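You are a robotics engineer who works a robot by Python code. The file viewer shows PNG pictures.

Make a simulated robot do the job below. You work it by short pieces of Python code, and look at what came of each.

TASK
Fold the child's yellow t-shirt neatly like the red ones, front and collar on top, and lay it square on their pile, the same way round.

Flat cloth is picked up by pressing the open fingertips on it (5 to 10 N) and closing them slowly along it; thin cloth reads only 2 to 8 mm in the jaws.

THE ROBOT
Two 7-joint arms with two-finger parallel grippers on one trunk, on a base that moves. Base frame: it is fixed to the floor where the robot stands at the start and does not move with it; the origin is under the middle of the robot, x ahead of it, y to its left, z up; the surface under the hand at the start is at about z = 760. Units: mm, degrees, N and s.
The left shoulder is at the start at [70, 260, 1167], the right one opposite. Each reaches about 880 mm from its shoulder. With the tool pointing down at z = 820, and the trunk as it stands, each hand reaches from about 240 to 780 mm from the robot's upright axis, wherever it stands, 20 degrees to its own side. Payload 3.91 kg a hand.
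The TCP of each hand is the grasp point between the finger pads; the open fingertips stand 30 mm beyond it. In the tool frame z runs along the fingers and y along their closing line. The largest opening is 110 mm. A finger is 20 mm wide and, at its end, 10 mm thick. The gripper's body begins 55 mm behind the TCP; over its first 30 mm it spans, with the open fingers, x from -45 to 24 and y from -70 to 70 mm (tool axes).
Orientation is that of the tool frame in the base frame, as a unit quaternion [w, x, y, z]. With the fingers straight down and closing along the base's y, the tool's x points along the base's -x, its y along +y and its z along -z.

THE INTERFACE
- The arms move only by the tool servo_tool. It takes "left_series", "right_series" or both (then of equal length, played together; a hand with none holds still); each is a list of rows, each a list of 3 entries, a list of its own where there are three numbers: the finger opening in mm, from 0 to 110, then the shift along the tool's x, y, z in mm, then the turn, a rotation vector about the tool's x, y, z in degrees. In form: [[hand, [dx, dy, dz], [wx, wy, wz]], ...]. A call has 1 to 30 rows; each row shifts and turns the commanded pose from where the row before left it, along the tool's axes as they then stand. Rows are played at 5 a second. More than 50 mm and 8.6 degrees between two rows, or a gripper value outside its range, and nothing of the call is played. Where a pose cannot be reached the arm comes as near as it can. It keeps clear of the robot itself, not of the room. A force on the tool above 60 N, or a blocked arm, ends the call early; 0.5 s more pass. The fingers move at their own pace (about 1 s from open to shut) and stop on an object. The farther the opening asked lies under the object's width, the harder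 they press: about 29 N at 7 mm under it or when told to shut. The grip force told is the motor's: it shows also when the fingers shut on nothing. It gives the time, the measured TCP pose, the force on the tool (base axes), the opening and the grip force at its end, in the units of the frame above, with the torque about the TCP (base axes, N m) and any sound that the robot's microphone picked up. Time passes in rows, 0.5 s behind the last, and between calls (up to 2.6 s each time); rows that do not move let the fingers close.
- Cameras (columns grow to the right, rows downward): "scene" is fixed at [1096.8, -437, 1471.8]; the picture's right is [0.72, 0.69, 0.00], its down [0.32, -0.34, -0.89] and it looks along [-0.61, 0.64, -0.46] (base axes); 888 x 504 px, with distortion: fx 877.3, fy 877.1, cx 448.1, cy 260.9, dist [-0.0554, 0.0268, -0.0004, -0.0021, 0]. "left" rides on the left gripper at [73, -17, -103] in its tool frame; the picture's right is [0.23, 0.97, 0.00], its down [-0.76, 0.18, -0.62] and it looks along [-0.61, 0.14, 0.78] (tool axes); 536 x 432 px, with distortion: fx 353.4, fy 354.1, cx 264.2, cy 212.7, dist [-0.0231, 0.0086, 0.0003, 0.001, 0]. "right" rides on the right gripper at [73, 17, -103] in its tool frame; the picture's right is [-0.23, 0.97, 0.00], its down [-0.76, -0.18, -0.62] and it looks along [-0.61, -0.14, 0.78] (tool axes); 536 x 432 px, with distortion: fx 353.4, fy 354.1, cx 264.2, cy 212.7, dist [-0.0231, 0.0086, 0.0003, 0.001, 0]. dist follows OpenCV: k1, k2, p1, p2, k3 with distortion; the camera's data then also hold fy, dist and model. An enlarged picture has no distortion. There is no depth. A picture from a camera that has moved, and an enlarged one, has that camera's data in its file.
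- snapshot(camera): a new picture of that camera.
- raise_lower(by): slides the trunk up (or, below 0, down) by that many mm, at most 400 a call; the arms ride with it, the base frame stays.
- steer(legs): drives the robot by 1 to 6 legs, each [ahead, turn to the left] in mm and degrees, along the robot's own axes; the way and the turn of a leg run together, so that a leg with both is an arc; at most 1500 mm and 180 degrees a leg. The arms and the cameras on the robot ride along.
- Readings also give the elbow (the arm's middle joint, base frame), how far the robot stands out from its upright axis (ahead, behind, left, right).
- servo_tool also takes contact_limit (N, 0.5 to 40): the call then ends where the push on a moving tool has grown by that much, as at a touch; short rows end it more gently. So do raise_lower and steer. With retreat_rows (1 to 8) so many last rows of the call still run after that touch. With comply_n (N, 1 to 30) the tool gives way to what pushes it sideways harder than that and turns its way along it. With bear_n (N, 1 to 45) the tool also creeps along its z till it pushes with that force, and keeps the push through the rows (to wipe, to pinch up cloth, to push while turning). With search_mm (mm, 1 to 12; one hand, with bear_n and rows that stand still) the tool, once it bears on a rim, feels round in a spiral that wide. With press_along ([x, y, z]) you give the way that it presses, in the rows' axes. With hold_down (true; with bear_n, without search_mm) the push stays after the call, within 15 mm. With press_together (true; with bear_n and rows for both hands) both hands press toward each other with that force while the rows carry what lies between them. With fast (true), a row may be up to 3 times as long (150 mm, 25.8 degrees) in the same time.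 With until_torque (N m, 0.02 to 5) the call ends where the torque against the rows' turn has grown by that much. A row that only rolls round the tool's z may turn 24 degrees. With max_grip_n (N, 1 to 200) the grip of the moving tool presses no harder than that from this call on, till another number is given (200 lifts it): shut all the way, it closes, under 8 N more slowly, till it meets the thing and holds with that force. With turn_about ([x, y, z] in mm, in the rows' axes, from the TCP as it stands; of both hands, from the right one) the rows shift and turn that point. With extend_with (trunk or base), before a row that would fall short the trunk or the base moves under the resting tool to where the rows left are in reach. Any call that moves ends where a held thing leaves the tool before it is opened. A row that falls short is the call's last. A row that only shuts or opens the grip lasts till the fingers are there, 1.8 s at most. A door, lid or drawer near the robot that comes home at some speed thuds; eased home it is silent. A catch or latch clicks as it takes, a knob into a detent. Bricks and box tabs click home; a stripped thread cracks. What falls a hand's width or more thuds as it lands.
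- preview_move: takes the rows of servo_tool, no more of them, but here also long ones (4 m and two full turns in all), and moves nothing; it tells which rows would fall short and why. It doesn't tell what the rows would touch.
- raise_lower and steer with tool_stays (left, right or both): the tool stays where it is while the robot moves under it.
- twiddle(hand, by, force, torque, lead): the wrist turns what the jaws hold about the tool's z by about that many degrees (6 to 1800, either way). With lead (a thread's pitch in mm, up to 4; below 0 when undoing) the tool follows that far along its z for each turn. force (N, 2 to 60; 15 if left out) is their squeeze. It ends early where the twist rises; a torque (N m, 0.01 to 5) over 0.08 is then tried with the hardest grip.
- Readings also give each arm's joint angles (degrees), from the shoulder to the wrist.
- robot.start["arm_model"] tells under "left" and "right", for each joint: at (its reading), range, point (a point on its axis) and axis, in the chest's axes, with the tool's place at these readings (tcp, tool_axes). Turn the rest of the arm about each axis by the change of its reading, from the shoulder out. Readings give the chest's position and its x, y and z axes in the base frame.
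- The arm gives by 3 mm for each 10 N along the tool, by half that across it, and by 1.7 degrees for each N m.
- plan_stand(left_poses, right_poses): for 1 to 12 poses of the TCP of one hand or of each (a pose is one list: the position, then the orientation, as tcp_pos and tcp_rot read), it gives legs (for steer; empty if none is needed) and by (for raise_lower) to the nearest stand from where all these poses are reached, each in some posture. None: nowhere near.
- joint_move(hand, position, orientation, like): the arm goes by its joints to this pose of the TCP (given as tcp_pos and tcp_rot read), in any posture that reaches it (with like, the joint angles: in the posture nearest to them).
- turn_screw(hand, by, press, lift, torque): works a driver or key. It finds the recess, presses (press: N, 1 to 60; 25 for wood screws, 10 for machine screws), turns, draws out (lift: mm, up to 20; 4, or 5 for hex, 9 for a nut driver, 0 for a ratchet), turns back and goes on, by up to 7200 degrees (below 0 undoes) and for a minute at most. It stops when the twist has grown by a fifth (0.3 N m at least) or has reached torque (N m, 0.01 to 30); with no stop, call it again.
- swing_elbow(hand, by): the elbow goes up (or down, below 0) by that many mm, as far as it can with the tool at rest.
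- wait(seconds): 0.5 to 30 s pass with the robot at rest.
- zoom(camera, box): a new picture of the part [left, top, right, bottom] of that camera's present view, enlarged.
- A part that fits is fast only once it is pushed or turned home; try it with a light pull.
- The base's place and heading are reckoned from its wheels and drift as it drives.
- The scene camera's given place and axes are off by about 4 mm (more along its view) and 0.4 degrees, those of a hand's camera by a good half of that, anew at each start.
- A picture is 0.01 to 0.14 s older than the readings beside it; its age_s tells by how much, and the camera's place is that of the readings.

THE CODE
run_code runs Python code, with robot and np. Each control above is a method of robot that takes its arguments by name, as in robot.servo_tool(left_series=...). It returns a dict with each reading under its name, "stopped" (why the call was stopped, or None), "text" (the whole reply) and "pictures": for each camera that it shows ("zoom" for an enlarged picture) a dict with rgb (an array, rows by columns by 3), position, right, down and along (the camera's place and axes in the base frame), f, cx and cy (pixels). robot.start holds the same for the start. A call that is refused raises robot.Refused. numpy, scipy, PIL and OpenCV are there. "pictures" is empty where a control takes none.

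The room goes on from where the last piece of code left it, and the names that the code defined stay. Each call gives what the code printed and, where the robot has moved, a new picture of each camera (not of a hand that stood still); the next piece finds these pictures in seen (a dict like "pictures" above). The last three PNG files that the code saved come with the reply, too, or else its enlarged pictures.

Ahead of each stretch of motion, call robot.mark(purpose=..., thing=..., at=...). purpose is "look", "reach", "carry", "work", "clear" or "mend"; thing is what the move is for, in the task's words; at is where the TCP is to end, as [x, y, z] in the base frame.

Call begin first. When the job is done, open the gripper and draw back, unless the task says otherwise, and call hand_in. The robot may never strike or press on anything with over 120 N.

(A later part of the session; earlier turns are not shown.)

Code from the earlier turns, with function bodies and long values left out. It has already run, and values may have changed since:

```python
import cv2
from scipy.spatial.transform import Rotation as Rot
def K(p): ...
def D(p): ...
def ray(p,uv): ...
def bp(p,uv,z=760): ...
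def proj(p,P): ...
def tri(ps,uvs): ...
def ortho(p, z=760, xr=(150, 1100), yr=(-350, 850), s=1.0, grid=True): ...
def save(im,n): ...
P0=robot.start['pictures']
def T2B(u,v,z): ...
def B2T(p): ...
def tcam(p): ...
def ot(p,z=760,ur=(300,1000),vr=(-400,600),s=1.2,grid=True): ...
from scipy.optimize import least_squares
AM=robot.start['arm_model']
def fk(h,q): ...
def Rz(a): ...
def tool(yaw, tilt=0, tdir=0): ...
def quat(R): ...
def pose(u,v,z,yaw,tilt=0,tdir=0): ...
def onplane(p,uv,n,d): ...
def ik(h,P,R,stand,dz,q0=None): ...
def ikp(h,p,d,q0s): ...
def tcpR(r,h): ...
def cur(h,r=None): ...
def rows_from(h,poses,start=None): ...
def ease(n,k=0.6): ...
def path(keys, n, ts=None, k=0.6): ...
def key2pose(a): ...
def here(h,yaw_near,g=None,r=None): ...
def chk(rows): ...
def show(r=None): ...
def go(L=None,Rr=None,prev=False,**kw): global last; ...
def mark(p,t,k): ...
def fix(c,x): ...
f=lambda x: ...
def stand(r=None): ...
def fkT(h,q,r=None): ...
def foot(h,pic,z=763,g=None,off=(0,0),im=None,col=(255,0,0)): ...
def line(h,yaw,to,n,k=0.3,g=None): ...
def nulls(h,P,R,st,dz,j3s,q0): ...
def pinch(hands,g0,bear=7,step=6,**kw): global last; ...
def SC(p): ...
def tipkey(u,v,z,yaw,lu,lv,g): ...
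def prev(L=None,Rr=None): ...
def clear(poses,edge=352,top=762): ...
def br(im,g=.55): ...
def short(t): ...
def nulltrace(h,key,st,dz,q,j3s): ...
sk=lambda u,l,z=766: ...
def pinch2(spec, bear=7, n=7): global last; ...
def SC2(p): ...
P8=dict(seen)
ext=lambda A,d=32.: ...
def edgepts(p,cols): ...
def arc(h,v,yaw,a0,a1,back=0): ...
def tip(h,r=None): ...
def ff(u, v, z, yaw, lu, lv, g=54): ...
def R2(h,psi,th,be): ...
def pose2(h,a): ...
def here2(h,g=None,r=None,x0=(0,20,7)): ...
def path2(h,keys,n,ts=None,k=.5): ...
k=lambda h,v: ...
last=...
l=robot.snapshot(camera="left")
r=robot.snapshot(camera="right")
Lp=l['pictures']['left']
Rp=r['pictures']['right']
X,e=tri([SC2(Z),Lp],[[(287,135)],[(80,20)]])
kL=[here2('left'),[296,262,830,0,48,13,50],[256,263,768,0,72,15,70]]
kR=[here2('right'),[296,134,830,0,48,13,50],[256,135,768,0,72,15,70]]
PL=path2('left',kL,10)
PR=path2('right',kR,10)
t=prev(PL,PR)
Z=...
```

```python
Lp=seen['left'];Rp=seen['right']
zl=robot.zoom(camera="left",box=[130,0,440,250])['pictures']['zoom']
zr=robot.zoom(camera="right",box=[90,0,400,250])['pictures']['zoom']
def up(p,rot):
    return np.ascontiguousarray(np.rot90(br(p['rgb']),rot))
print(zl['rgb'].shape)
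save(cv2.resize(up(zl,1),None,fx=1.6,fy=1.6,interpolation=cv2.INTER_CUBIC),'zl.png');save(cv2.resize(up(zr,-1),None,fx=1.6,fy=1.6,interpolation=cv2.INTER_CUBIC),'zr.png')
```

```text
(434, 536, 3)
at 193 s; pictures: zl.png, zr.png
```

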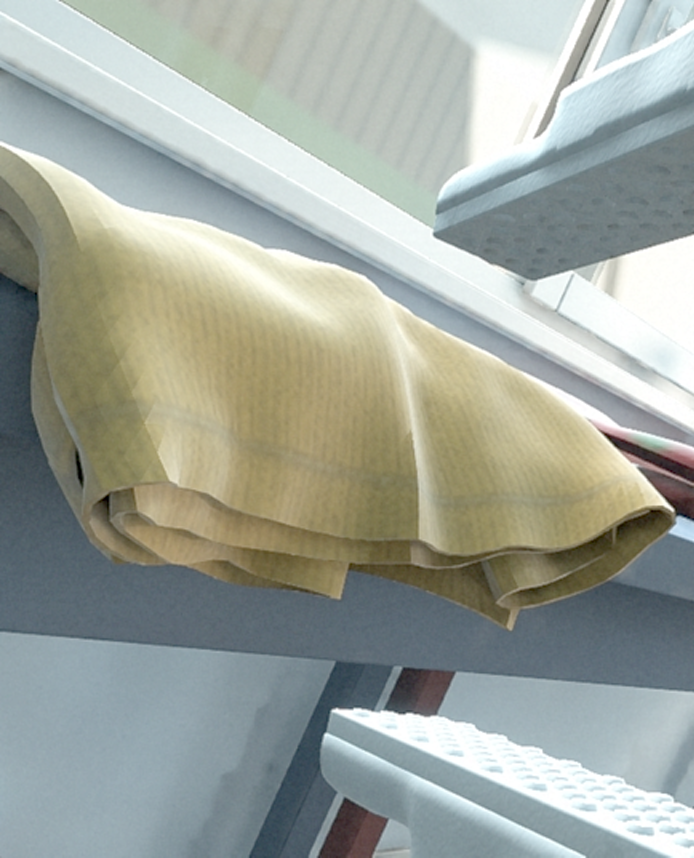

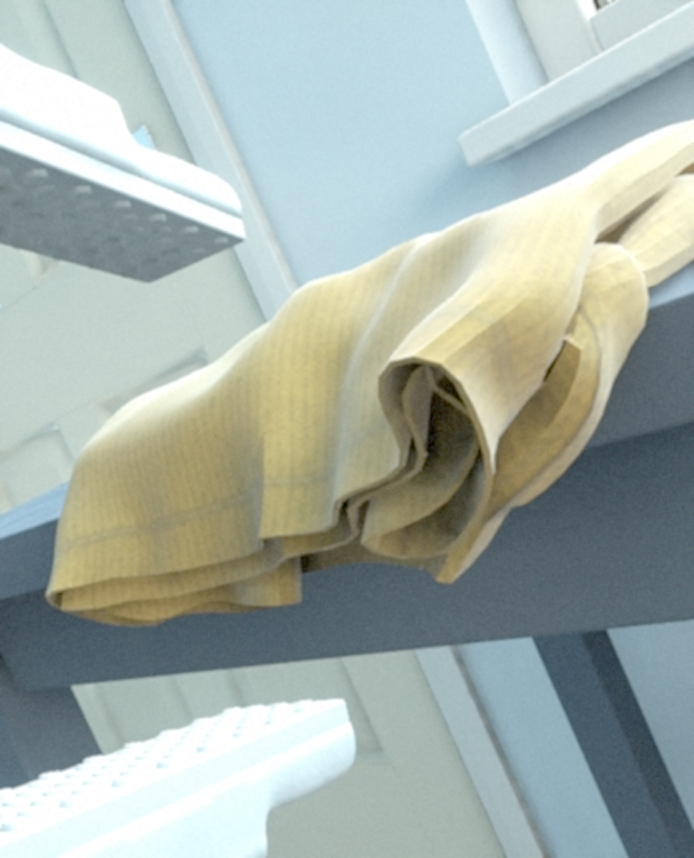

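```python
def uL(X,Y): return [(535-Y/1.6,X/1.6)]
def uR(X,Y): return [(Y/1.6,433-X/1.6)]
pts={'A hem mid':((420,542),(262,540)),'B flap':((340,598),(300,603)),'C low tip':((513,628),(447,582)),'D left':((92,510),(50,598)),'E right':((675,515),(400,358)),'F':((500,603),(365,540)),'G':((485,562),(338,505))}
for k,(a,b) in pts.items():
    X,e=tri([zl,zr],[uL(*a),uR(*b)]);print(k,B2T(X).round(0),e)
print(B2T(zl['position']),B2T(zr['position']))
# table edge check
for name,p in(('l',zl),('r',zr)):
    im=br(p['rgb']).copy()
    for (u,zz,c) in((358,760,(255,0,0)),(358,737,(0,255,0))):
        q=proj(p,[T2B(u,v,zz) for v in np.arange(60,340,10)])
        for a in q: cv2.circle(im,tuple(int(round(x)) for x in a),2,c,-1)
    save(cv2.resize(np.ascontiguousarray(np.rot90(im,1 if name=='l' else -1)),None,fx=1.6,fy=1.6),name+'.png')
```

```text
A hem mid [316. 202. 743.] [0.5, 0.5]
B flap [327. 210. 721.] [0.3, 0.3]
C low tip [316. 156. 725.] [0.3, 0.3]
D left [305. 287. 741.] [3.3, 3.3]
E right [298. 132. 774.] [1.1, 1.1]
F [313. 170. 735.] [3.3, 3.3]
G [318. 177. 744.] [3.0, 3.0]
[146.11523676 368.30875307 785.        ] [146.10055973  30.05788495 785.8       ]
at 193 s; pictures: l.png, r.png
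```

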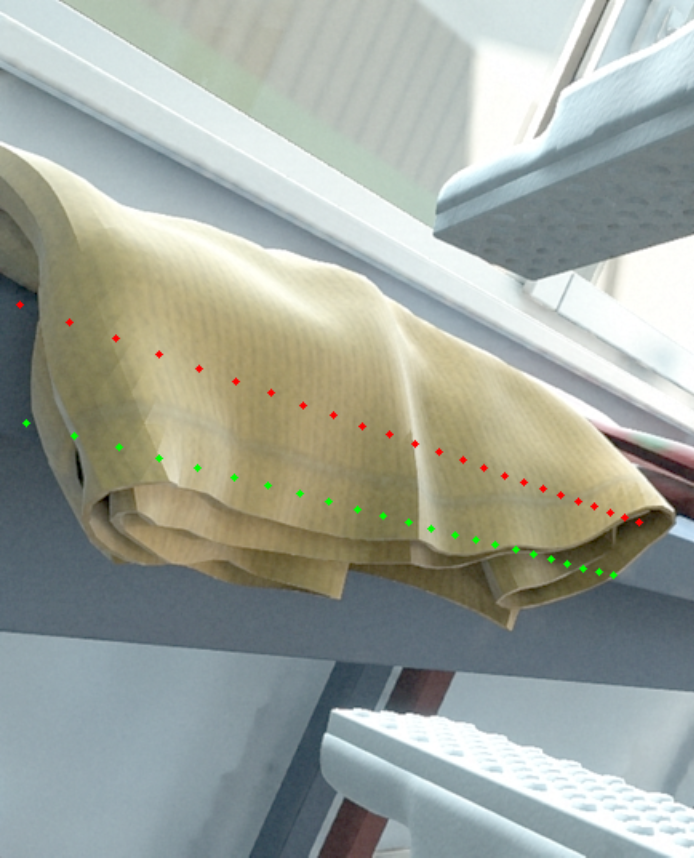

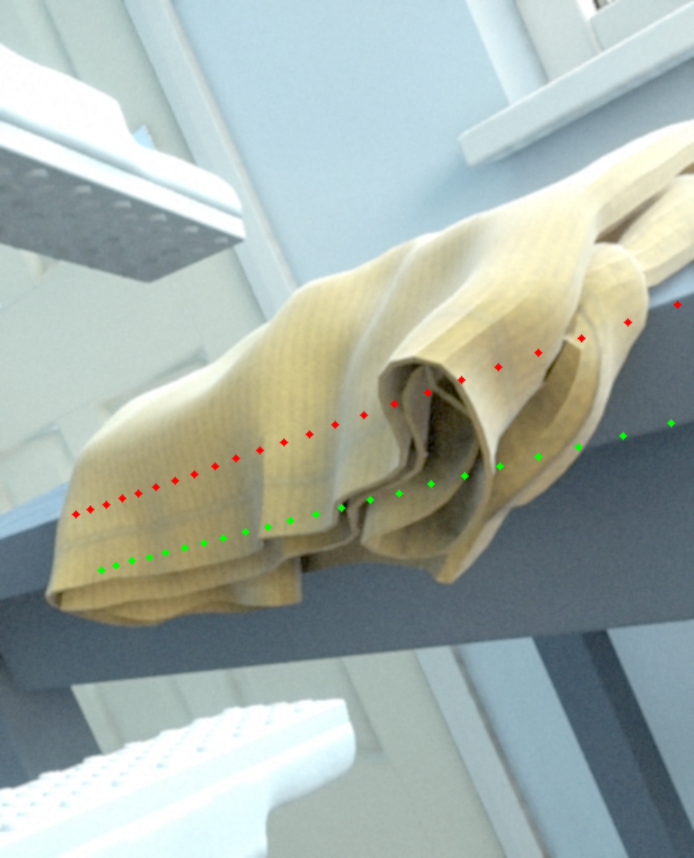

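```python
G=dict(globals())
def ispic(x): return isinstance(x,dict) and 'rgb' in x and 'position' in x
found=[]
for k,vv in G.items():
    if ispic(vv): found.append((k,vv))
    elif isinstance(vv,dict):
        for k2,v2 in vv.items():
            if ispic(v2): found.append((f'{k}[{k2}]',v2))
            elif isinstance(v2,dict):
                for k3,v3 in v2.items():
                    if ispic(v3): found.append((f'{k}[{k2}][{k3}]',v3))
for k3,v3 in robot.start['pictures'].items(): found.append(('start '+k3,v3))
for k,p in found:
    im=p['rgb'].astype(int);red=((im[...,0]>im[...,1]+50)&(im[...,0]>im[...,2]+35)&(im[...,2]>im[...,1]-25)).mean()
    print(k,B2T(p['position']).round(0),round(red,3))
```

```text
seen[scene] [ 915. -747. 1472.] 0.006
seen[right] [146.  30. 786.] 0.0
seen[left] [146. 368. 785.] 0.0
s[pictures][scene] [ 915. -747. 1472.] 0.006
p [146.  30. 786.] 0.0
P0[scene] [ 915. -747. 1472.] 0.005
P0[right] [ 371.  -97. 1104.] 0.12
P0[left] [ 403.  400. 1162.] 0.002
Z [ 915. -747. 1472.] 0.0
sc [ 915. -747. 1472.] 0.005
l[pictures][left] [284. 359. 924.] 0.0
s_ [ 915. -747. 1472.] 0.0
z[pictures][zoom] [ 915. -747. 1472.] 0.0
r[pictures][right] [284.  36. 925.] 0.0
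P1[scene] [ 915. -747. 1472.] 0.005
P1[right] [ 227.  310. 1104.] 0.0
P1[left] [-221.  523. 1162.] 0.0
P2[scene] [ 915. -747. 1472.] 0.006
P2[right] [ 528.  190. 1104.] 0.006
P2[left] [ 414.  674. 1161.] 0.0
zs [ 915. -747. 1472.] 0.012
S [ 915. -747. 1472.] 0.006
z1 [ 915. -747. 1472.] 0.019
z2[pictures][zoom] [ 915. -747. 1472.] 0.0
zl [146. 368. 785.] 0.0
zr [146.  30. 786.] 0.0
P3[scene] [ 915. -747. 1472.] 0.005
P3[right] [ 553.  -17. 1062.] 0.035
P3[left] [551. 248. 947.] 0.0
r_ [ 553.  -17. 1062.] 0.035
P4[scene] [ 915. -747. 1472.] 0.005
P4[right] [ 799.  -11. 1062.] 0.056
P4[left] [521. 465. 988.] 0.0
P5[scene] [ 915. -747. 1472.] 0.005
P5[right] [ 854.  312. 1061.] 0.0
P5[left] [522. 465. 987.] 0.0
P6[scene] [ 915. -747. 1472.] 0.005
P6[right] [820. 194. 864.] 0.0
P6[left] [491. 182. 917.] 0.0
P7[scene] [ 915. -747. 1472.] 0.005
P7[right] [820. 269. 913.] 0.0
P7[left] [ 518.  214. 1013.] 0.0
pl [713. 354. 920.] 0.0
P8[scene] [ 915. -747. 1472.] 0.004
P8[right] [ 690. -220.  982.] 0.232
P8[left] [511. 153. 984.] 0.0
pr [731.  78. 920.] 0.0
z3 [ 915. -747. 1472.] 0.0
P9[scene] [ 915. -747. 1472.] 0.005
P9[right] [467. 254. 923.] 0.0
P9[left] [818. 253. 867.] 0.005
P10[scene] [ 915. -747. 1472.] 0.005
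P10[right] [473. 253. 935.] 0.0
P10[left] [819. 188. 916.] 0.0
P11[scene] [ 915. -747. 1472.] 0.005
P11[right] [472. 245. 992.] 0.0
P11[left] [819. 278. 984.] 0.0
P12[scene] [ 915. -747. 1472.] 0.005
P12[right] [ 436.   43. 1060.] 0.0
P12[left] [ 433.  346. 1060.] 0.0
P13[scene] [ 915. -747. 1472.] 0.005
P13[right] [352.  46. 936.] 0.0
P13[left] [352. 350. 935.] 0.0
P14[scene] [ 915. -747. 1472.] 0.005
P14[right] [235.  54. 930.] 0.0
P14[left] [236. 357. 930.] 0.0
Lp [146. 368. 785.] 0.0
Rp [146.  30. 786.] 0.0
Z2 [ 915. -747. 1472.] 0.0
start scene [ 915. -747. 1472.] 0.005
start right [ 371.  -97. 1104.] 0.12
start left [ 403.  400. 1162.] 0.002
at 193 s; pictures: none, as the robot has not moved
```

```python
save(cv2.resize(P0['right']['rgb'],None,fx=1.7,fy=1.7,interpolation=cv2.INTER_CUBIC),'a.png')
save(cv2.resize(P8['right']['rgb'],None,fx=1.7,fy=1.7,interpolation=cv2.INTER_CUBIC),'b.png')
save(ot(P0['right'],798,(380,700),(-400,-40),2.4),'c.png')
```

```text
at 193 s; pictures: a.png, b.png, c.png
```

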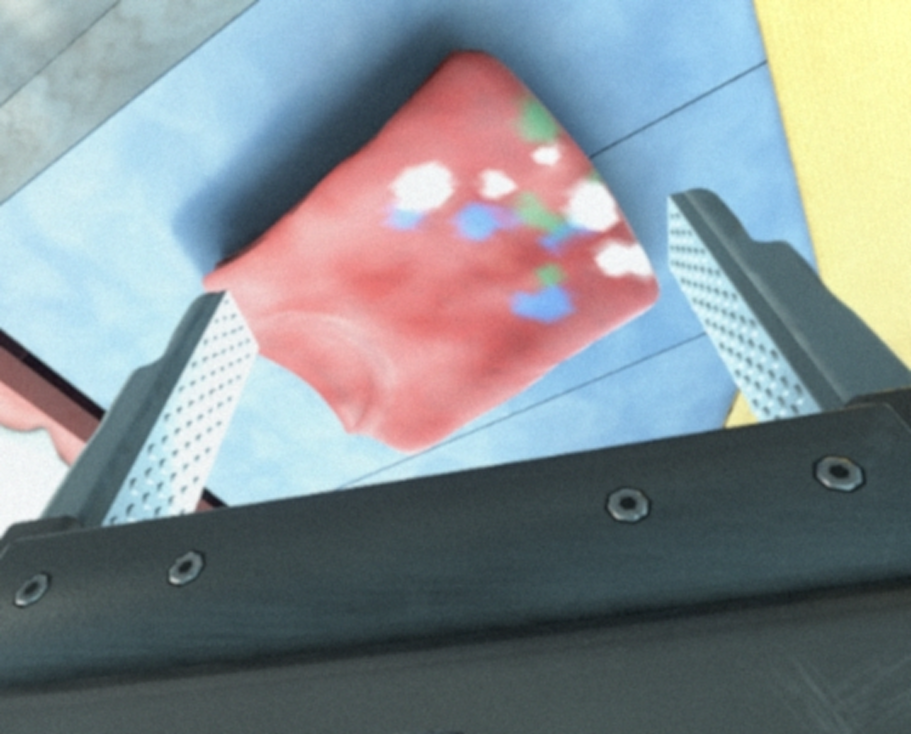

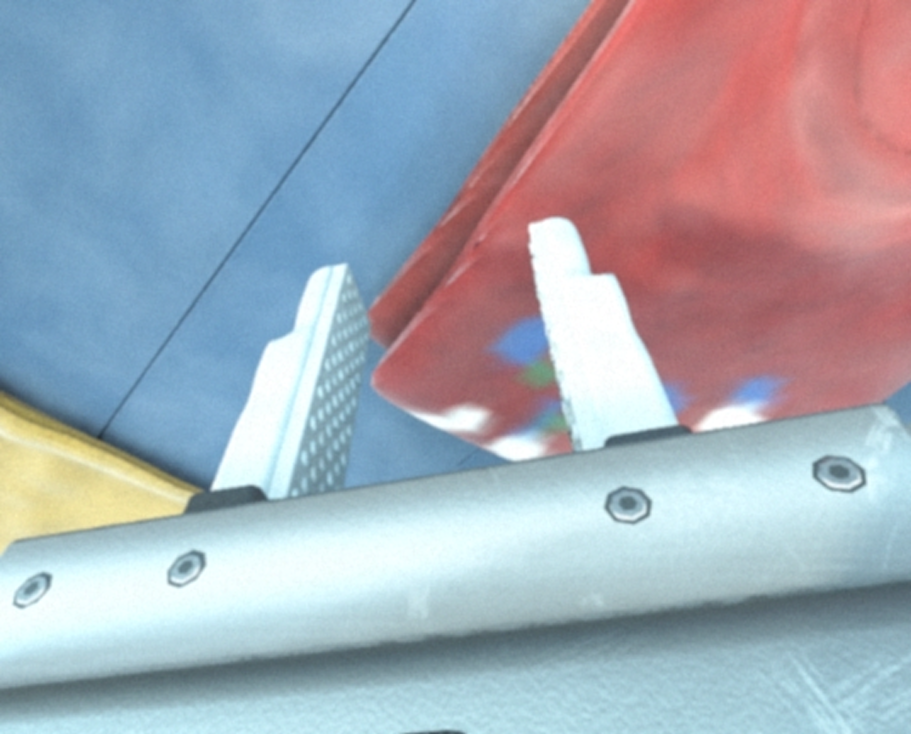

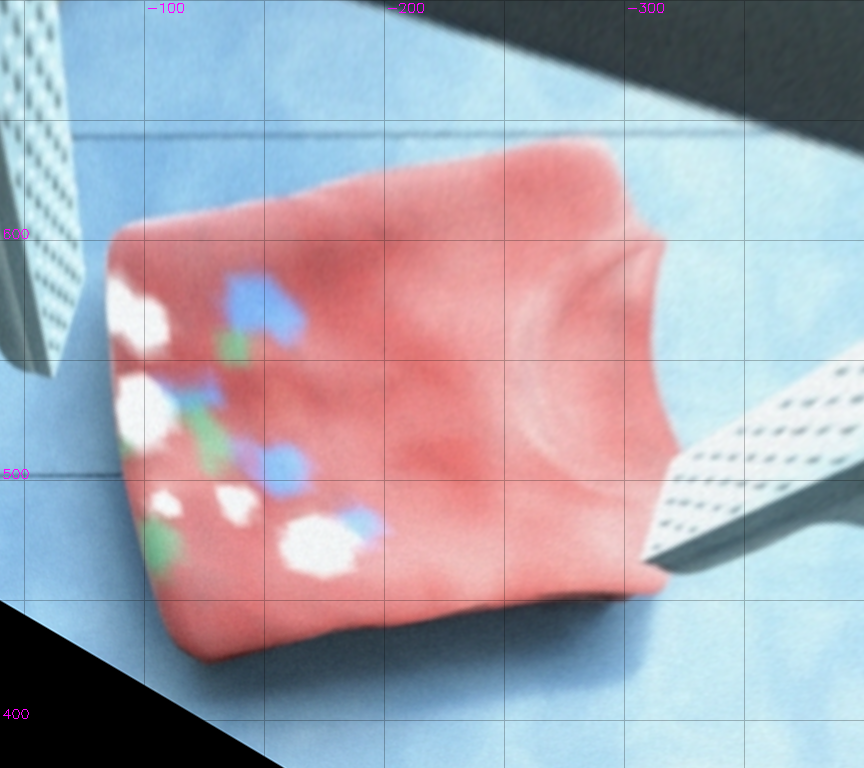

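```python
import time
zl2=robot.zoom(camera="left",box=[200,0,340,113])['pictures']['zoom']
zr2=robot.zoom(camera="right",box=[220,130,360,243])['pictures']['zoom']
zr3=robot.zoom(camera="right",box=[170,0,350,145])['pictures']['zoom']
print(zl2['rgb'].shape,zr2['rgb'].shape,zr3['rgb'].shape)
save(cv2.resize(up(zl2,1),None,fx=1.6,fy=1.6,interpolation=cv2.INTER_CUBIC),'zl.png');save(cv2.resize(up(zr2,-1),None,fx=1.6,fy=1.6,interpolation=cv2.INTER_CUBIC),'zr.png');save(cv2.resize(up(zr3,-1),None,fx=1.6,fy=1.6,interpolation=cv2.INTER_CUBIC),'zr3.png')
```

```text
(434, 536, 3) (434, 536, 3) (434, 536, 3)
at 193 s; pictures: zl.png, zr.png, zr3.png
```

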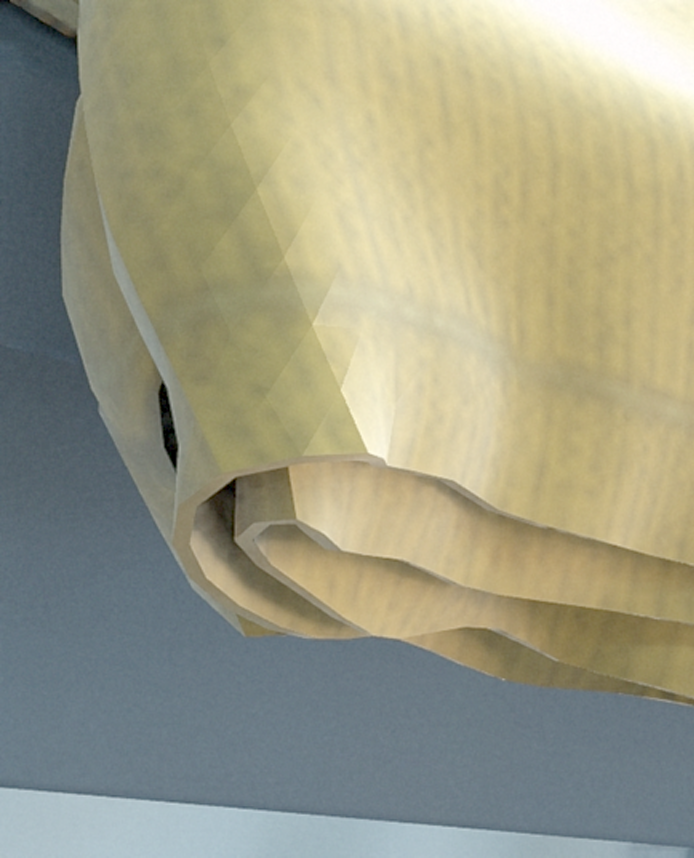

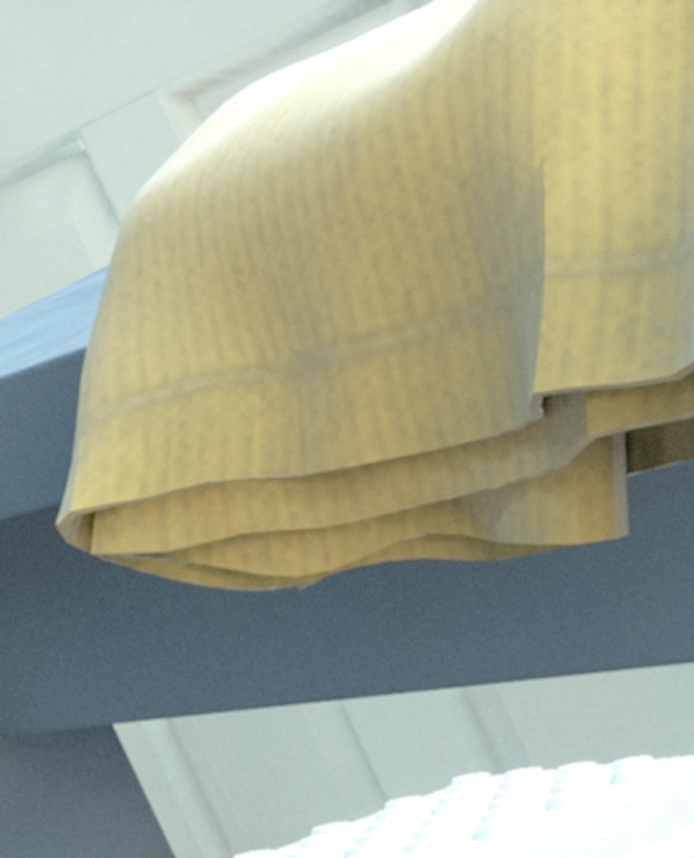

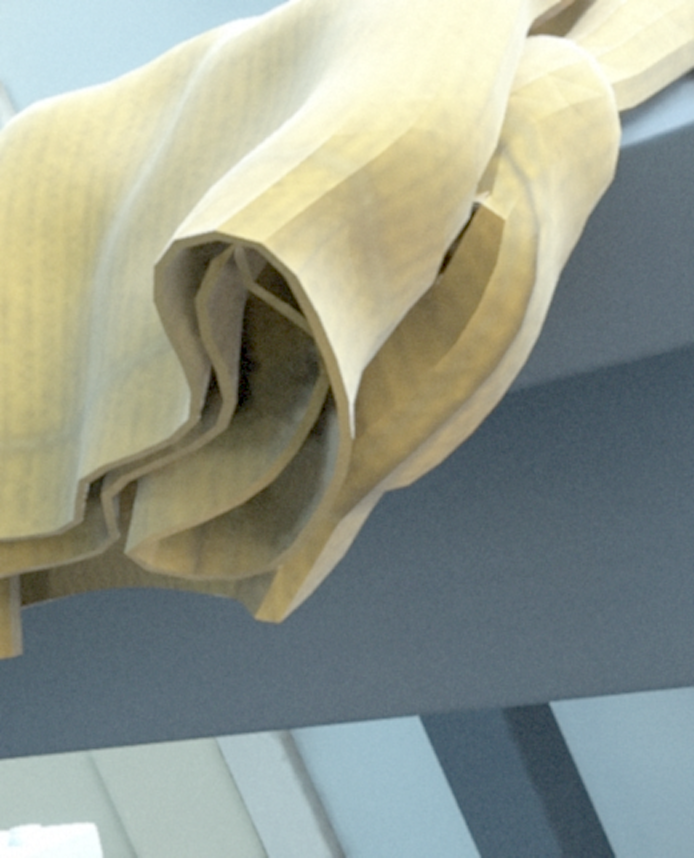

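```python
for k,(a,b) in {'left collar tip':((246,636),(301,589)),'hem corner top':((220,470),(62,515)),'flap kink':((490,628),(420,533))}.items():
    X,e=tri([zl2,zr2],[uL(*a),uR(*b)]);print(k,B2T(X).round(0),e)
def onv(p,uv,v):
    d=B2T(ray(p,uv)[0]);o=B2T(p['position']);return (o+d*(v-o[1])/d[1]).round(0)
for name,pt in(('shoulder L a',(63,290)),('shoulder L b',(100,410)),('hem L',(175,535))):
    print(name,[onv(zl2,uL(*pt),v).tolist() for v in(265,275,285)])
for name,pt in(('shoulder R corner',(488,200)),('sh R b',(560,280)),('sh R c',(480,420)),('sh R d',(385,490)),('hem tube',(352,430))):
    print(name,[onv(zr3,uR(*pt),v).tolist() for v in(115,125,135,145)])
X,e=tri([zr3,SC2(Z)],[uR(488,200),[(288,312)]]);print(B2T(X).round(0),e)
```

```text
left collar tip [324. 269. 722.] [0.6, 0.6]
hem corner top [305. 287. 744.] [2.3, 2.3]
flap kink [327. 244. 726.] [0.7, 0.7]
shoulder L a [[394.0, 265.0, 733.0], [370.0, 275.0, 738.0], [346.0, 285.0, 743.0]]
shoulder L b [[375.0, 265.0, 726.0], [353.0, 275.0, 731.0], [331.0, 285.0, 737.0]]
hem L [[350.0, 265.0, 722.0], [331.0, 275.0, 728.0], [311.0, 285.0, 734.0]]
shoulder R corner [[323.0, 115.0, 765.0], [343.0, 125.0, 762.0], [364.0, 135.0, 760.0], [385.0, 145.0, 757.0]]
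sh R b [[330.0, 115.0, 753.0], [352.0, 125.0, 749.0], [374.0, 135.0, 745.0], [395.0, 145.0, 741.0]]
sh R c [[303.0, 115.0, 747.0], [322.0, 125.0, 742.0], [341.0, 135.0, 737.0], [359.0, 145.0, 733.0]]
sh R d [[283.0, 115.0, 747.0], [299.0, 125.0, 743.0], [316.0, 135.0, 738.0], [332.0, 145.0, 734.0]]
hem tube [[282.0, 115.0, 754.0], [298.0, 125.0, 750.0], [314.0, 135.0, 746.0], [330.0, 145.0, 743.0]]
[328. 117. 763.] [1.8, 1.8]
at 193 s; pictures: none, as the robot has not moved
```

```python
la=l['pictures']['left'];ra=r['pictures']['right']
for name,p in(('l',la),('r',ra)):
    im=br(p['rgb']).copy()
    for (u,zz,c) in((358,760,(255,0,0)),(358,737,(0,255,0))):
        q=proj(p,[T2B(u,v,zz) for v in np.arange(40,360,10)])
        for a in q:
            if abs(a).max()<2000: cv2.circle(im,tuple(int(round(x)) for x in a),1,c,-1)
    save(cv2.resize(im,None,fx=1.8,fy=1.8),name+'.png')
print(B2T(bp(ra,[(313,3),(315,25)],760)),B2T(bp(la,[(205,3),(205,12)],760)))
```

```text
[[359.90435298 103.62000937 760.        ]
 [360.16213806 113.84444255 760.        ]] [[355.7377087  292.75864257 760.        ]
 [356.17611952 288.76979693 760.        ]]
at 193 s; pictures: l.png, r.png
```

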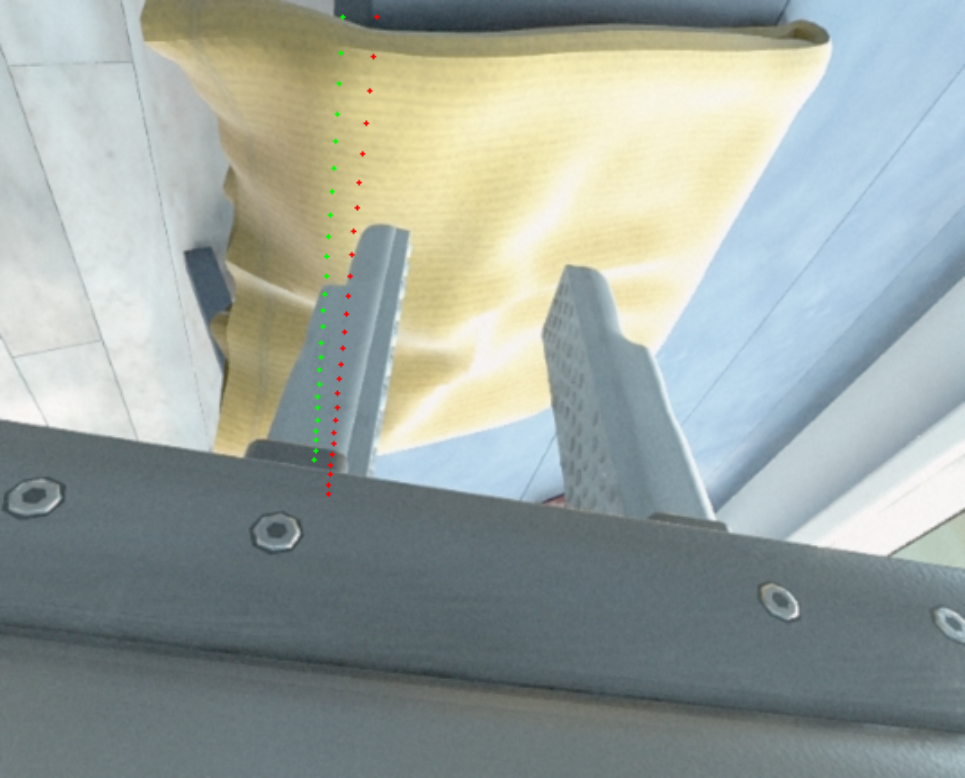

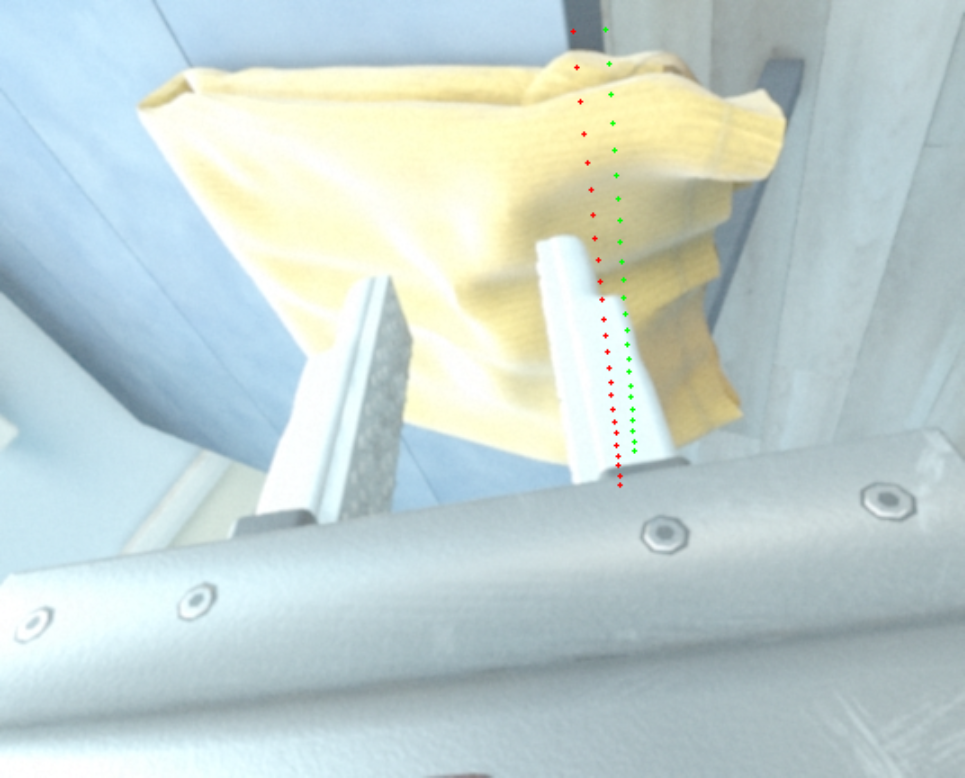

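```python
AMr={h:np.array(AM[h]['range']) for h in('left','right')};print(AMr['left'].tolist())
PSI=-80.5;F0=np.array([515.,-92.]);HS=64
def lk(h,s,z,th,g=0,psi=None,F=None,be=15,lat=0):
    psi=PSI if psi is None else psi;F=F0 if F is None else F
    d=np.array([np.cos(np.radians(psi)),np.sin(np.radians(psi))]);n=np.array([-d[1],d[0]])
    p=F+d*s+n*((HS if h=='left' else -HS)+lat)
    return [p[0],p[1],z,psi,th,be,g]
def layposes(h,thE):
    return [pose2(h,lk(h,*a)) for a in((15,1020,0),(120,925,thE*.65),(180,818,thE),(250,850,thE))]
import itertools
def score(st,dz,thE):
    m=1e9;qs=[]
    for h in('left','right'):
        q=None
        for P,R,g in layposes(h,thE):
            e,q=ik(h,P,R,st,dz,q)
            if e>2:return -e,None
            qs.append(q)
    return 1,np.array(qs)
t0=time.time();res=[]
for hd in(0,-20,-40,-55):
    for v0 in(-400,-300,-200,-100,0,80):
        for u0 in(90,160):
            sc_,qs=score((u0,v0,hd),0,-50)
            if sc_>0:res.append((u0,v0,hd,qs));print(u0,v0,hd,qs[2],qs[6])
        if time.time()-t0>100:break
print(time.time()-t0)
```

```text
[[-66.0, 170.0], [-23.0, 147.0], [-147.0, 147.0], [2.0, 144.0], [-84.0, 84.0], [-115.0, 115.0], [-172.0, 172.0]]
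18.966155290603638
at 193 s; pictures: none, as the robot has not moved
```

```python
rng=np.random.default_rng(0)
def ikm(h,P,R,st,dz,seeds,mg=4):
    u,v,hd=st;Rb=Rz(17.5+hd);o=T2B(u,v,1167+dz);p=Rb.T@(P-o);Rt=Rb.T@R
    lo,hi=AMr[h].T
    def f(q):
        a,b,_=fk(h,q);M=b@Rt.T
        return np.r_[a-p,Rot.from_matrix(M).as_rotvec()*300]
    best=None
    for q in seeds:
        s=least_squares(f,np.clip(q,lo+mg+1,hi-mg-1),bounds=(lo+mg,hi-mg),max_nfev=40)
        if best is None or s.cost<best.cost:best=s
        if s.cost<.5:break
    return float(np.sqrt(2*best.cost).round(0)),best.x.round(0)
def wrist(h,key,st,dz):
    P,R,_=pose2(h,key);u,v,hd=st;Rb=Rz(17.5+hd);o=T2B(u,v,1167+dz)
    return (Rb.T@(P-o)),Rb.T@R
a,b,pts=fk('left',last['left_joint angles']);print(pts.round(0),a.round(0),np.linalg.norm(pts[5]-a))
a,b,pts=fk('right',last['right_joint angles']);print(pts.round(0),a.round(0))
print([np.round(AM['left']['axis'][i],2).tolist() for i in range(7)],AM['left']['at'])
for st in((160,0,-45),(170,-60,-35),(170,-150,-20),(170,-300,0),(170,-400,10),(170,60,-50)):
  for th in(-20,-35):
    for dz in(0,-100):
        o=[]
        for h in('left','right'):
            P,R,_=pose2(h,lk(h,180,815,th))
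            o.append(ikm(h,P,R,st,dz,[[96,11,-120,79,-40,20,65],[60,40,-40,70,0,60,0],[70,30,-70,60,20,60,90]]))
        print(st,th,dz,o)
```

```text
[[  70.  188.    0.]
 [  70.  260.    0.]
 [ 174.  286.  -38.]
 [ 411.  330. -151.]
 [ 376.  205. -346.]
 [ 397.  132. -332.]
 [ 447.  117. -348.]] [ 571.   81. -389.] 190.00003443460764
[[  70. -188.    0.]
 [  70. -260.   -0.]
 [ 175. -280.  -38.]
 [ 414. -310. -153.]
 [ 377. -184. -347.]
 [ 395. -110. -331.]
 [ 445.  -97. -348.]] [ 569.  -63. -389.]
[[0.0, -1.0, -0.0], [1.0, 0.0, -0.02], [-0.01, -0.79, -0.62], [-0.1, 0.61, -0.78], [-0.55, -0.69, -0.47], [-0.78, 0.63, 0.0], [-0.0, -0.0, 1.0]] [-0.92, 128.07, -4.87, 123.29, -62.49, 28.03, 128.92]
(160, 0, -45) -20 0 [(0.0, array([  93.,    8., -115.,   70.,  -79.,   33.,   26.])), (0.0, array([ 74.,  14., -84., 104., -72.,  -6., 123.]))]
(160, 0, -45) -20 -100 [(0.0, array([ 106.,    9., -119.,   77.,  -79.,   44.,   30.])), (0.0, array([ 91.,  15., -88., 110., -68.,   6., 135.]))]
(160, 0, -45) -35 0 [(11.0, array([  94.,   -9., -143.,   51.,  -80.,   62.,   15.])), (0.0, array([ 62.,  15., -67.,  93., -80.,   2., 111.]))]
(160, 0, -45) -35 -100 [(12.0, array([ 107.,   -8., -143.,   63.,  -80.,   69.,   17.])), (0.0, array([ 90.,  19., -92., 104., -56.,  20., 130.]))]
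(170, -60, -35) -20 0 [(0.0, array([  94.,    2., -116.,   74.,  -77.,   33.,   26.])), (0.0, array([ 70.,  19., -81., 120., -76., -16., 142.]))]
(170, -60, -35) -20 -100 [(0.0, array([ 110.,    2., -123.,   83.,  -70.,   47.,   33.])), (0.0, array([ 83.,  18., -75., 126., -80.,  -3., 155.]))]
(170, -60, -35) -35 0 [(6.0, array([  94.,  -16., -143.,   53.,  -80.,   61.,   14.])), (0.0, array([ 59.,  24., -68., 113., -74.,  -5., 129.]))]
(170, -60, -35) -35 -100 [(5.0, array([ 108.,  -16., -143.,   63.,  -80.,   70.,   14.])), (0.0, array([ 91.,  27., -96., 122., -49.,   8., 147.]))]
(170, -150, -20) -20 0 [(0.0, array([  94.,   -6., -116.,   74.,  -80.,   32.,   18.])), (5.0, array([ 109.,    1., -143.,  134.,  -12.,  -28.,  168.]))]
(170, -150, -20) -20 -100 [(0.0, array([ 115.,   -9., -131.,   86.,  -58.,   51.,   31.])), (30.0, array([ 126.,    5., -143.,  140.,   -6.,  -17.,  168.]))]
(170, -150, -20) -35 0 [(20.0, array([  96.,  -19., -135.,   62.,  -80.,   51.,   13.])), (0.0, array([ 61.,  31., -80., 131., -63., -21., 150.]))]
(170, -150, -20) -35 -100 [(17.0, array([ 110.,  -19., -135.,   70.,  -80.,   61.,   13.])), (0.0, array([ 100.,   28., -109.,  139.,  -37.,  -12.,  168.]))]
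(170, -300, 0) -20 0 [(0.0, array([ 107.,  -18., -140.,   83.,  -51.,   43.,   19.])), (10.0, array([  51.,    9., -111.,  138.,   80., -111.,   41.]))]
(170, -300, 0) -20 -100 [(0.0, array([ 111.,  -11., -120.,   84.,  -78.,   42.,    7.])), (76.0, array([  60.,    5., -111.,  140.,   80., -111.,   47.]))]
(170, -300, 0) -35 0 [(36.0, array([  98.,  -19., -130.,   74.,  -80.,   38.,    7.])), (13.0, array([  96.,    6., -143.,  138.,    2.,  -49.,  168.]))]
(170, -300, 0) -35 -100 [(32.0, array([ 112.,  -19., -129.,   81.,  -80.,   49.,    6.])), (61.0, array([ 109.,   10., -143.,  140.,    7.,  -36.,  168.]))]
(170, -400, 10) -20 0 [(0.0, array([  98.,  -12., -124.,   77.,  -79.,   29.,   -5.])), (12.0, array([   5.,   -7.,  -51.,  129.,   -0., -111.,   55.]))]
(170, -400, 10) -20 -100 [(0.0, array([ 111.,  -11., -122.,   83.,  -79.,   40.,   -4.])), (65.0, array([  68.,   -1., -117.,  140.,   80., -111.,   67.]))]
(170, -400, 10) -35 0 [(34.0, array([  99.,  -19., -132.,   76.,  -80.,   34.,   -2.])), (13.0, array([ 15.,   5., -74., 134.,  56., -97.,  30.]))]
(170, -400, 10) -35 -100 [(30.0, array([ 113.,  -19., -131.,   82.,  -80.,   45.,   -3.])), (23.0, array([  55.,    3., -101.,  140.,   80., -111.,   53.]))]
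(170, 60, -50) -20 0 [(0.0, array([  92.,    5., -118.,   60.,  -79.,   38.,   24.])), (0.0, array([ 75.,  13., -82.,  94., -74.,  -1., 110.]))]
(170, 60, -50) -20 -100 [(0.0, array([ 105.,    6., -121.,   68.,  -80.,   48.,   27.])), (0.0, array([ 85.,  13., -77.,  99., -80.,   8., 119.]))]
(170, 60, -50) -35 0 [(25.0, array([  93.,   -8., -143.,   47.,  -80.,   64.,   17.])), (3.0, array([ 72.,  15., -80.,  84., -72.,  14., 103.]))]
(170, 60, -50) -35 -100 [(26.0, array([ 106.,   -7., -143.,   58.,  -80.,   70.,   20.])), (0.0, array([ 83.,  16., -79.,  90., -74.,  22., 113.]))]
at 193 s; pictures: none, as the robot has not moved
```

```python
from scipy.optimize import minimize
def best_margin(h,P,R,st,dz,q0):
    u,v,hd=st;Rb=Rz(17.5+hd);o=T2B(u,v,1167+dz);p=Rb.T@(P-o);Rt=Rb.T@R
    lo,hi=AMr[h].T
    def f(q):
        a,b,_=fk(h,q);m=np.minimum(q-lo,hi-q)
        return np.r_[a-p,Rot.from_matrix(b@Rt.T).as_rotvec()*300,np.exp(np.clip(-m/8,-20,5))*1.0,np.exp((25-q[3])/8)]
    s=least_squares(f,q0,max_nfev=60);q=s.x;m=np.minimum(q-lo,hi-q).min()
    e=np.linalg.norm(s.fun[:6])
    return min(m,q[3]-25)-e*3,q
QS={'left':np.array([94,0,-125,65,-70,45,20.]),'right':np.array([75,18,-85,100,-65,5,120.])}
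def ev(st,dz,thE,be):
    out=[]
    for h in('left','right'):
        for a in((15,1020,0),(180,816,thE),(245,835,thE)):
            P,R,_=pose2(h,lk(h,*a,be=be));m,q=best_margin(h,P,R,st,dz,QS[h]);out.append((m,q))
    return out
t0=time.time()
for be in(15,10):
  for u0 in(170,200):
    def cost(x): return -min(m for m,q in ev((u0,x[0],x[1]),x[2],-30,be))
    s=minimize(cost,[-60,-45,0],method='Nelder-Mead',options=dict(initial_simplex=[[-60,-45,0],[-120,-45,0],[-60,-58,0],[-60,-45,60]],maxfev=35))
    o=ev((u0,s.x[0],s.x[1]),s.x[2],-30,be)
    print(be,u0,s.x.round(0),round(-s.fun,1),[round(m) for m,q in o],time.time()-t0)
    for m,q in o:print('   ',q.round(0))
    if time.time()-t0>90:break
```

```text
15 170 [ -6. -52. -34.] 1.6 [3, 14, 3, 2, 31, 33] 6.535574436187744
    [ 149.   53. -127.  141.  -57.   39.   62.]
    [ 103.   11. -133.   80.  -68.   49.   37.]
    [ 101.   -3. -144.   55.  -76.   67.   19.]
    [125. -19. -78. 115. -72.  15. 170.]
    [  91.    8. -105.   99.  -47.   16.  126.]
    [  95.   10. -108.   90.  -46.   26.  120.]
15 200 [ -20.  -58. -172.] 7.6 [8, 16, 9, 9, 29, 31] 13.18802523612976
    [ 162.   57. -105.  135.  -76.   67.   67.]
    [ 122.   22. -131.  101.  -67.   57.   50.]
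    [ 122.   10. -138.   82.  -72.   68.   36.]
    [146. -13. -71. 104. -66.  37. 163.]
    [106.   6. -98. 105. -47.  28. 138.]
    [ 111.    8. -104.   96.  -45.   38.  130.]
10 170 [-23. -52. -86.] 4.2 [4, 14, 5, 4, 28, 30] 19.909334421157837
    [ 154.   52. -118.  140.  -66.   49.   63.]
    [ 111.   11. -133.   89.  -69.   50.   41.]
    [ 110.   -2. -142.   66.  -76.   63.   24.]
    [136. -19. -78. 106. -67.  30. 167.]
    [  98.    5. -104.   99.  -48.   24.  133.]
    [ 102.    7. -109.   91.  -48.   34.  125.]
10 200 [ 44. -58. -37.] 0.3 [0, 15, 1, 9, 26, 26] 27.131557941436768
    [ 154.   44. -131.  144.  -50.   35.   76.]
    [ 103.   10. -132.   80.  -68.   48.   43.]
    [ 101.   -5. -145.   53.  -77.   66.   23.]
    [130. -14. -84. 115. -63.  23. 162.]
    [  94.    3. -109.   89.  -50.   29.  117.]
    [  98.    3. -113.   77.  -51.   39.  108.]
at 193 s; pictures: none, as the robot has not moved
```

```python
def relp(poses,st,dz=0):
    (u,v,hd),dzc=stand()
    Rr_=Rz(hd-st[2]);o0=T2B(u,v,dzc);o1=T2B(st[0],st[1],dz)
    return [(o0+Rr_@(P-o1),Rr_@R,g) for P,R,g in poses]
def laykeys(h,thE,be,th0=5):
    return [lk(h,*a,be=be) for a in((10,1030,th0),(15,992,th0),(75,962,thE*.3),(140,900,thE*.7),(180,816,thE),(240,840,thE*.7),(260,930,0))]
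def test(st,dz,thE,be):
    seq={}
    for h,v in(('left',267),('right',139)):
        pre=[pose2(h,[350,v,765,0,78,be,0]),pose2(h,[380,v,860,0,50,be,0]),pose2(h,[330,v,1000,0,10,be,0])]
        seq[h]=pre+relp([pose2(h,k) for k in laykeys(h,thE,be)],st,dz)
    return prev(seq['left'],seq['right'])
for st,dz in(((170,-20,-45),0),((170,-20,-45),-80),((170,0,-40),0),((170,40,-48),0),((170,-60,-40),0)):
    print(st,dz,test(st,dz,-30,13)[:700],'\n')
```

```text
(170, -20, -45) 0 right hand would fall short: row 4, 5, 6 (row 4: joint 5, 7 at its end (1 is at the shoulder); short by 30.0 mm and 2.0 degrees; another posture of the arm reaches the last pose; with extend_with the robot looks for a place from which the rows are in reach) 

(170, -20, -45) -80 right hand would fall short: row 4, 5 (row 4: the arm would meet the robot's body; short by 6.0 mm and 0.0 degrees; another posture of the arm reaches the last pose; with extend_with the robot looks for a place from which the rows are in reach) 

(170, 0, -40) 0 right hand would fall short: row 4, 5, 6 (row 4: joint 5, 7 at its end (1 is at the shoulder); short by 41.0 mm and 4.0 degrees; another posture of the arm reaches the last pose; with extend_with the robot looks for a place from which the rows are in reach) 

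(170, 40, -48) 0 every row is in reach 

(170, -60, -40) 0 right hand would fall short: row 4, 5, 6 (row 4: joint 5, 7 at its end (1 is at the shoulder); short by 62.0 mm and 5.0 degrees; another posture of the arm reaches the last pose; with extend_with the robot looks for a place from which the rows are in reach)
at 193 s; pictures: scene
```

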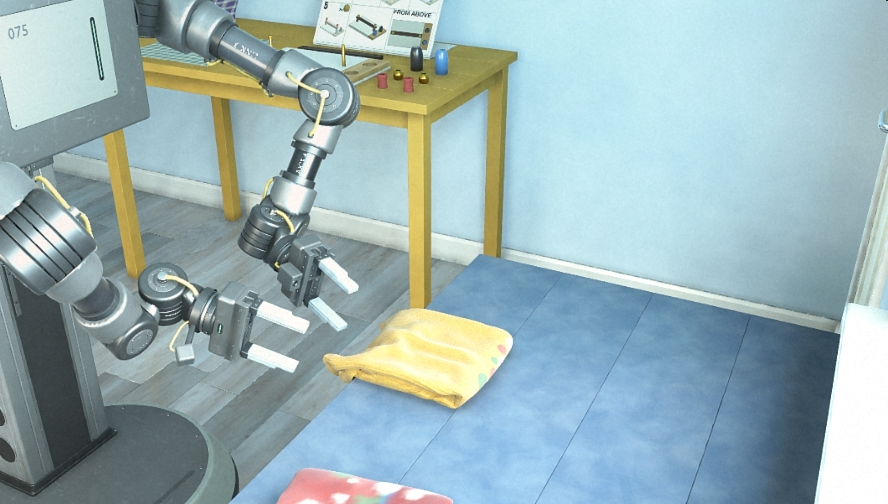

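```python
import re
def brief(t):
    if 'short' not in t:return 'ok'
    return ';'.join(f"{m[0][0]}{m[1].replace(' ','')}:{m[2]}" for m in re.findall(r'(left|right) hand would fall short: row ([\d, ]+) \(.*?short by ([\d.]+) mm',t))
t0=time.time()
for dz in(0,-60):
  for hd in(-44,-50,-56):
    print(dz,hd,[ (v0,brief(test((175,v0,hd),dz,-30,13))) for v0 in(0,30,60,90)],round(time.time()-t0))
    if time.time()-t0>100:break
```

```text
0 -44 [(0, 'r4,5,6:31.0'), (30, 'l9:52.0;r4,5:20.0'), (60, 'l8,9:29.0;r4,5:8.0'), (90, 'l8,9,10:55.0')] 3
0 -50 [(0, 'l4,5:7.0;r4,5:11.0'), (30, 'ok'), (60, 'l9:42.0'), (90, 'l8,9:26.0')] 5
0 -56 [(0, 'l4,5:50.0;r4,5:43.0'), (30, 'l4,5:18.0;r4,5:12.0'), (60, 'ok'), (90, 'l9:22.0')] 7
-60 -44 [(0, 'r4,5,6:17.0'), (30, 'l9:32.0;r4,5:4.0'), (60, 'l8,9:27.0'), (90, 'l8,9,10:57.0')] 9
-60 -50 [(0, 'r4,5:12.0'), (30, 'ok'), (60, 'l9:12.0'), (90, 'l8,9:26.0')] 11
-60 -56 [(0, 'l4,5:7.0;r4,5:36.0'), (30, 'r4:9.0'), (60, 'ok'), (90, 'l9:21.0')] 14
at 193 s; pictures: scene
```

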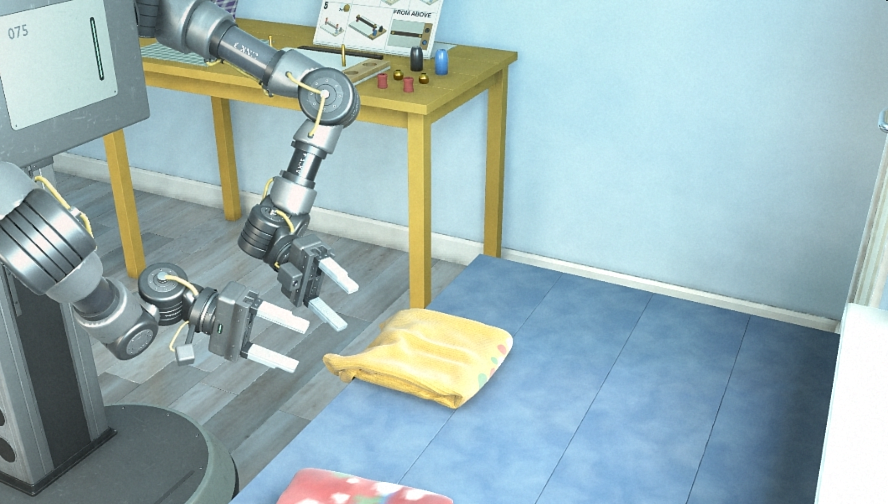

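```python
Sx=SC2(seen['scene']);(u0,v0,hd0),_=stand()
for zz in(200,250,280,310,350,400):
    q=B2T(bp(Sx,[(43,497),(113,433)],zz))-[u0,v0,0];print(zz,q.round(0).tolist())
print([k for k in last if 'stand' in k],[last[k] for k in last if 'stand' in k])
def laykeys(h,thE,be,th0=12):
    return [lk(h,*a,be=be) for a in((15,1015,th0),(15,992,th0),(75,962,thE*.2),(140,900,thE*.7),(180,816,thE),(235,845,thE*.5),(250,930,0))]
t0=time.time()
for u0_,dz in((175,0),(175,-60),(200,0),(200,-60)):
  for hd in(-46,-52,-58):
    print(u0_,dz,hd,[ (v0,brief(test((u0_,v0,hd),dz,-28,12))) for v0 in(20,45,70,95)],round(time.time()-t0))
```

```text
200 [[-80.0, -68.0, 200.0], [-105.0, 154.0, 200.0]]
250 [[-28.0, -102.0, 250.0], [-52.0, 112.0, 250.0]]
280 [[3.0, -122.0, 280.0], [-20.0, 86.0, 280.0]]
310 [[34.0, -142.0, 310.0], [11.0, 61.0, 310.0]]
350 [[76.0, -169.0, 350.0], [54.0, 27.0, 350.0]]
400 [[128.0, -203.0, 400.0], [107.0, -15.0, 400.0]]
['stands out'] [[610.0, 280.0, 400.0, 380.0]]
175 0 -46 [(20, 'r4,5,6:22.0'), (45, 'r4,5:12.0'), (70, 'l8:13.0;r5:24.0'), (95, 'l8,9:37.0')] 2
175 0 -52 [(20, 'l4,5:28.0;r4,5:37.0'), (45, 'l4,5:7.0;r4,5:12.0'), (70, 'ok'), (95, 'l8:11.0')] 5
175 0 -58 [(20, 'l4,5,6:70.0;r4,5,6:58.0'), (45, 'l4,5:39.0;r4,5:37.0'), (70, 'l4,5:12.0;r4,5:12.0'), (95, 'ok')] 8
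175 -60 -46 [(20, 'r5:21.0'), (45, 'ok'), (70, 'l8:14.0'), (95, 'l8,9:37.0')] 10
175 -60 -52 [(20, 'l4,5:8.0;r4,5:37.0'), (45, 'r4,5:10.0'), (70, 'ok'), (95, 'l8:8.0')] 12
175 -60 -58 [(20, 'l4,5,6:50.0;r4,5,6:59.0'), (45, 'l4,5:19.0;r4,5:37.0'), (70, 'r4,5:12.0'), (95, 'ok')] 14
200 0 -46 [(20, 'l4,5:17.0;r4,5,6:43.0'), (45, 'r4,5,6:33.0'), (70, 'r4,5,6:22.0'), (95, 'l8,9:26.0;r4,5:11.0')] 17
200 0 -52 [(20, 'l4,5,6:50.0;r4,5,6:35.0'), (45, 'l4,5:27.0;r4,5:9.0'), (70, 'l4:5.0'), (95, 'ok')] 19
200 0 -58 [(20, 'l4,5,6:88.0;r4,5,6:57.0'), (45, 'l4,5,6:62.0;r4,5:25.0'), (70, 'l4,5:38.0;r5:23.0'), (95, 'l4,5:8.0')] 22
200 -60 -46 [(20, 'r4,5,6:28.0'), (45, 'r4,5,6:17.0'), (70, 'r4,5:6.0'), (95, 'l8,9:24.0')] 24
200 -60 -52 [(20, 'l4,5:29.0;r4,5:25.0'), (45, 'l4,5:6.0'), (70, 'ok'), (95, 'ok')] 26
200 -60 -58 [(20, 'l4,5,6:71.0;r4,5:46.0'), (45, 'l4,5:41.0;r4,5:25.0'), (70, 'l4,5:17.0'), (95, 'ok')] 28
at 193 s; pictures: scene
```

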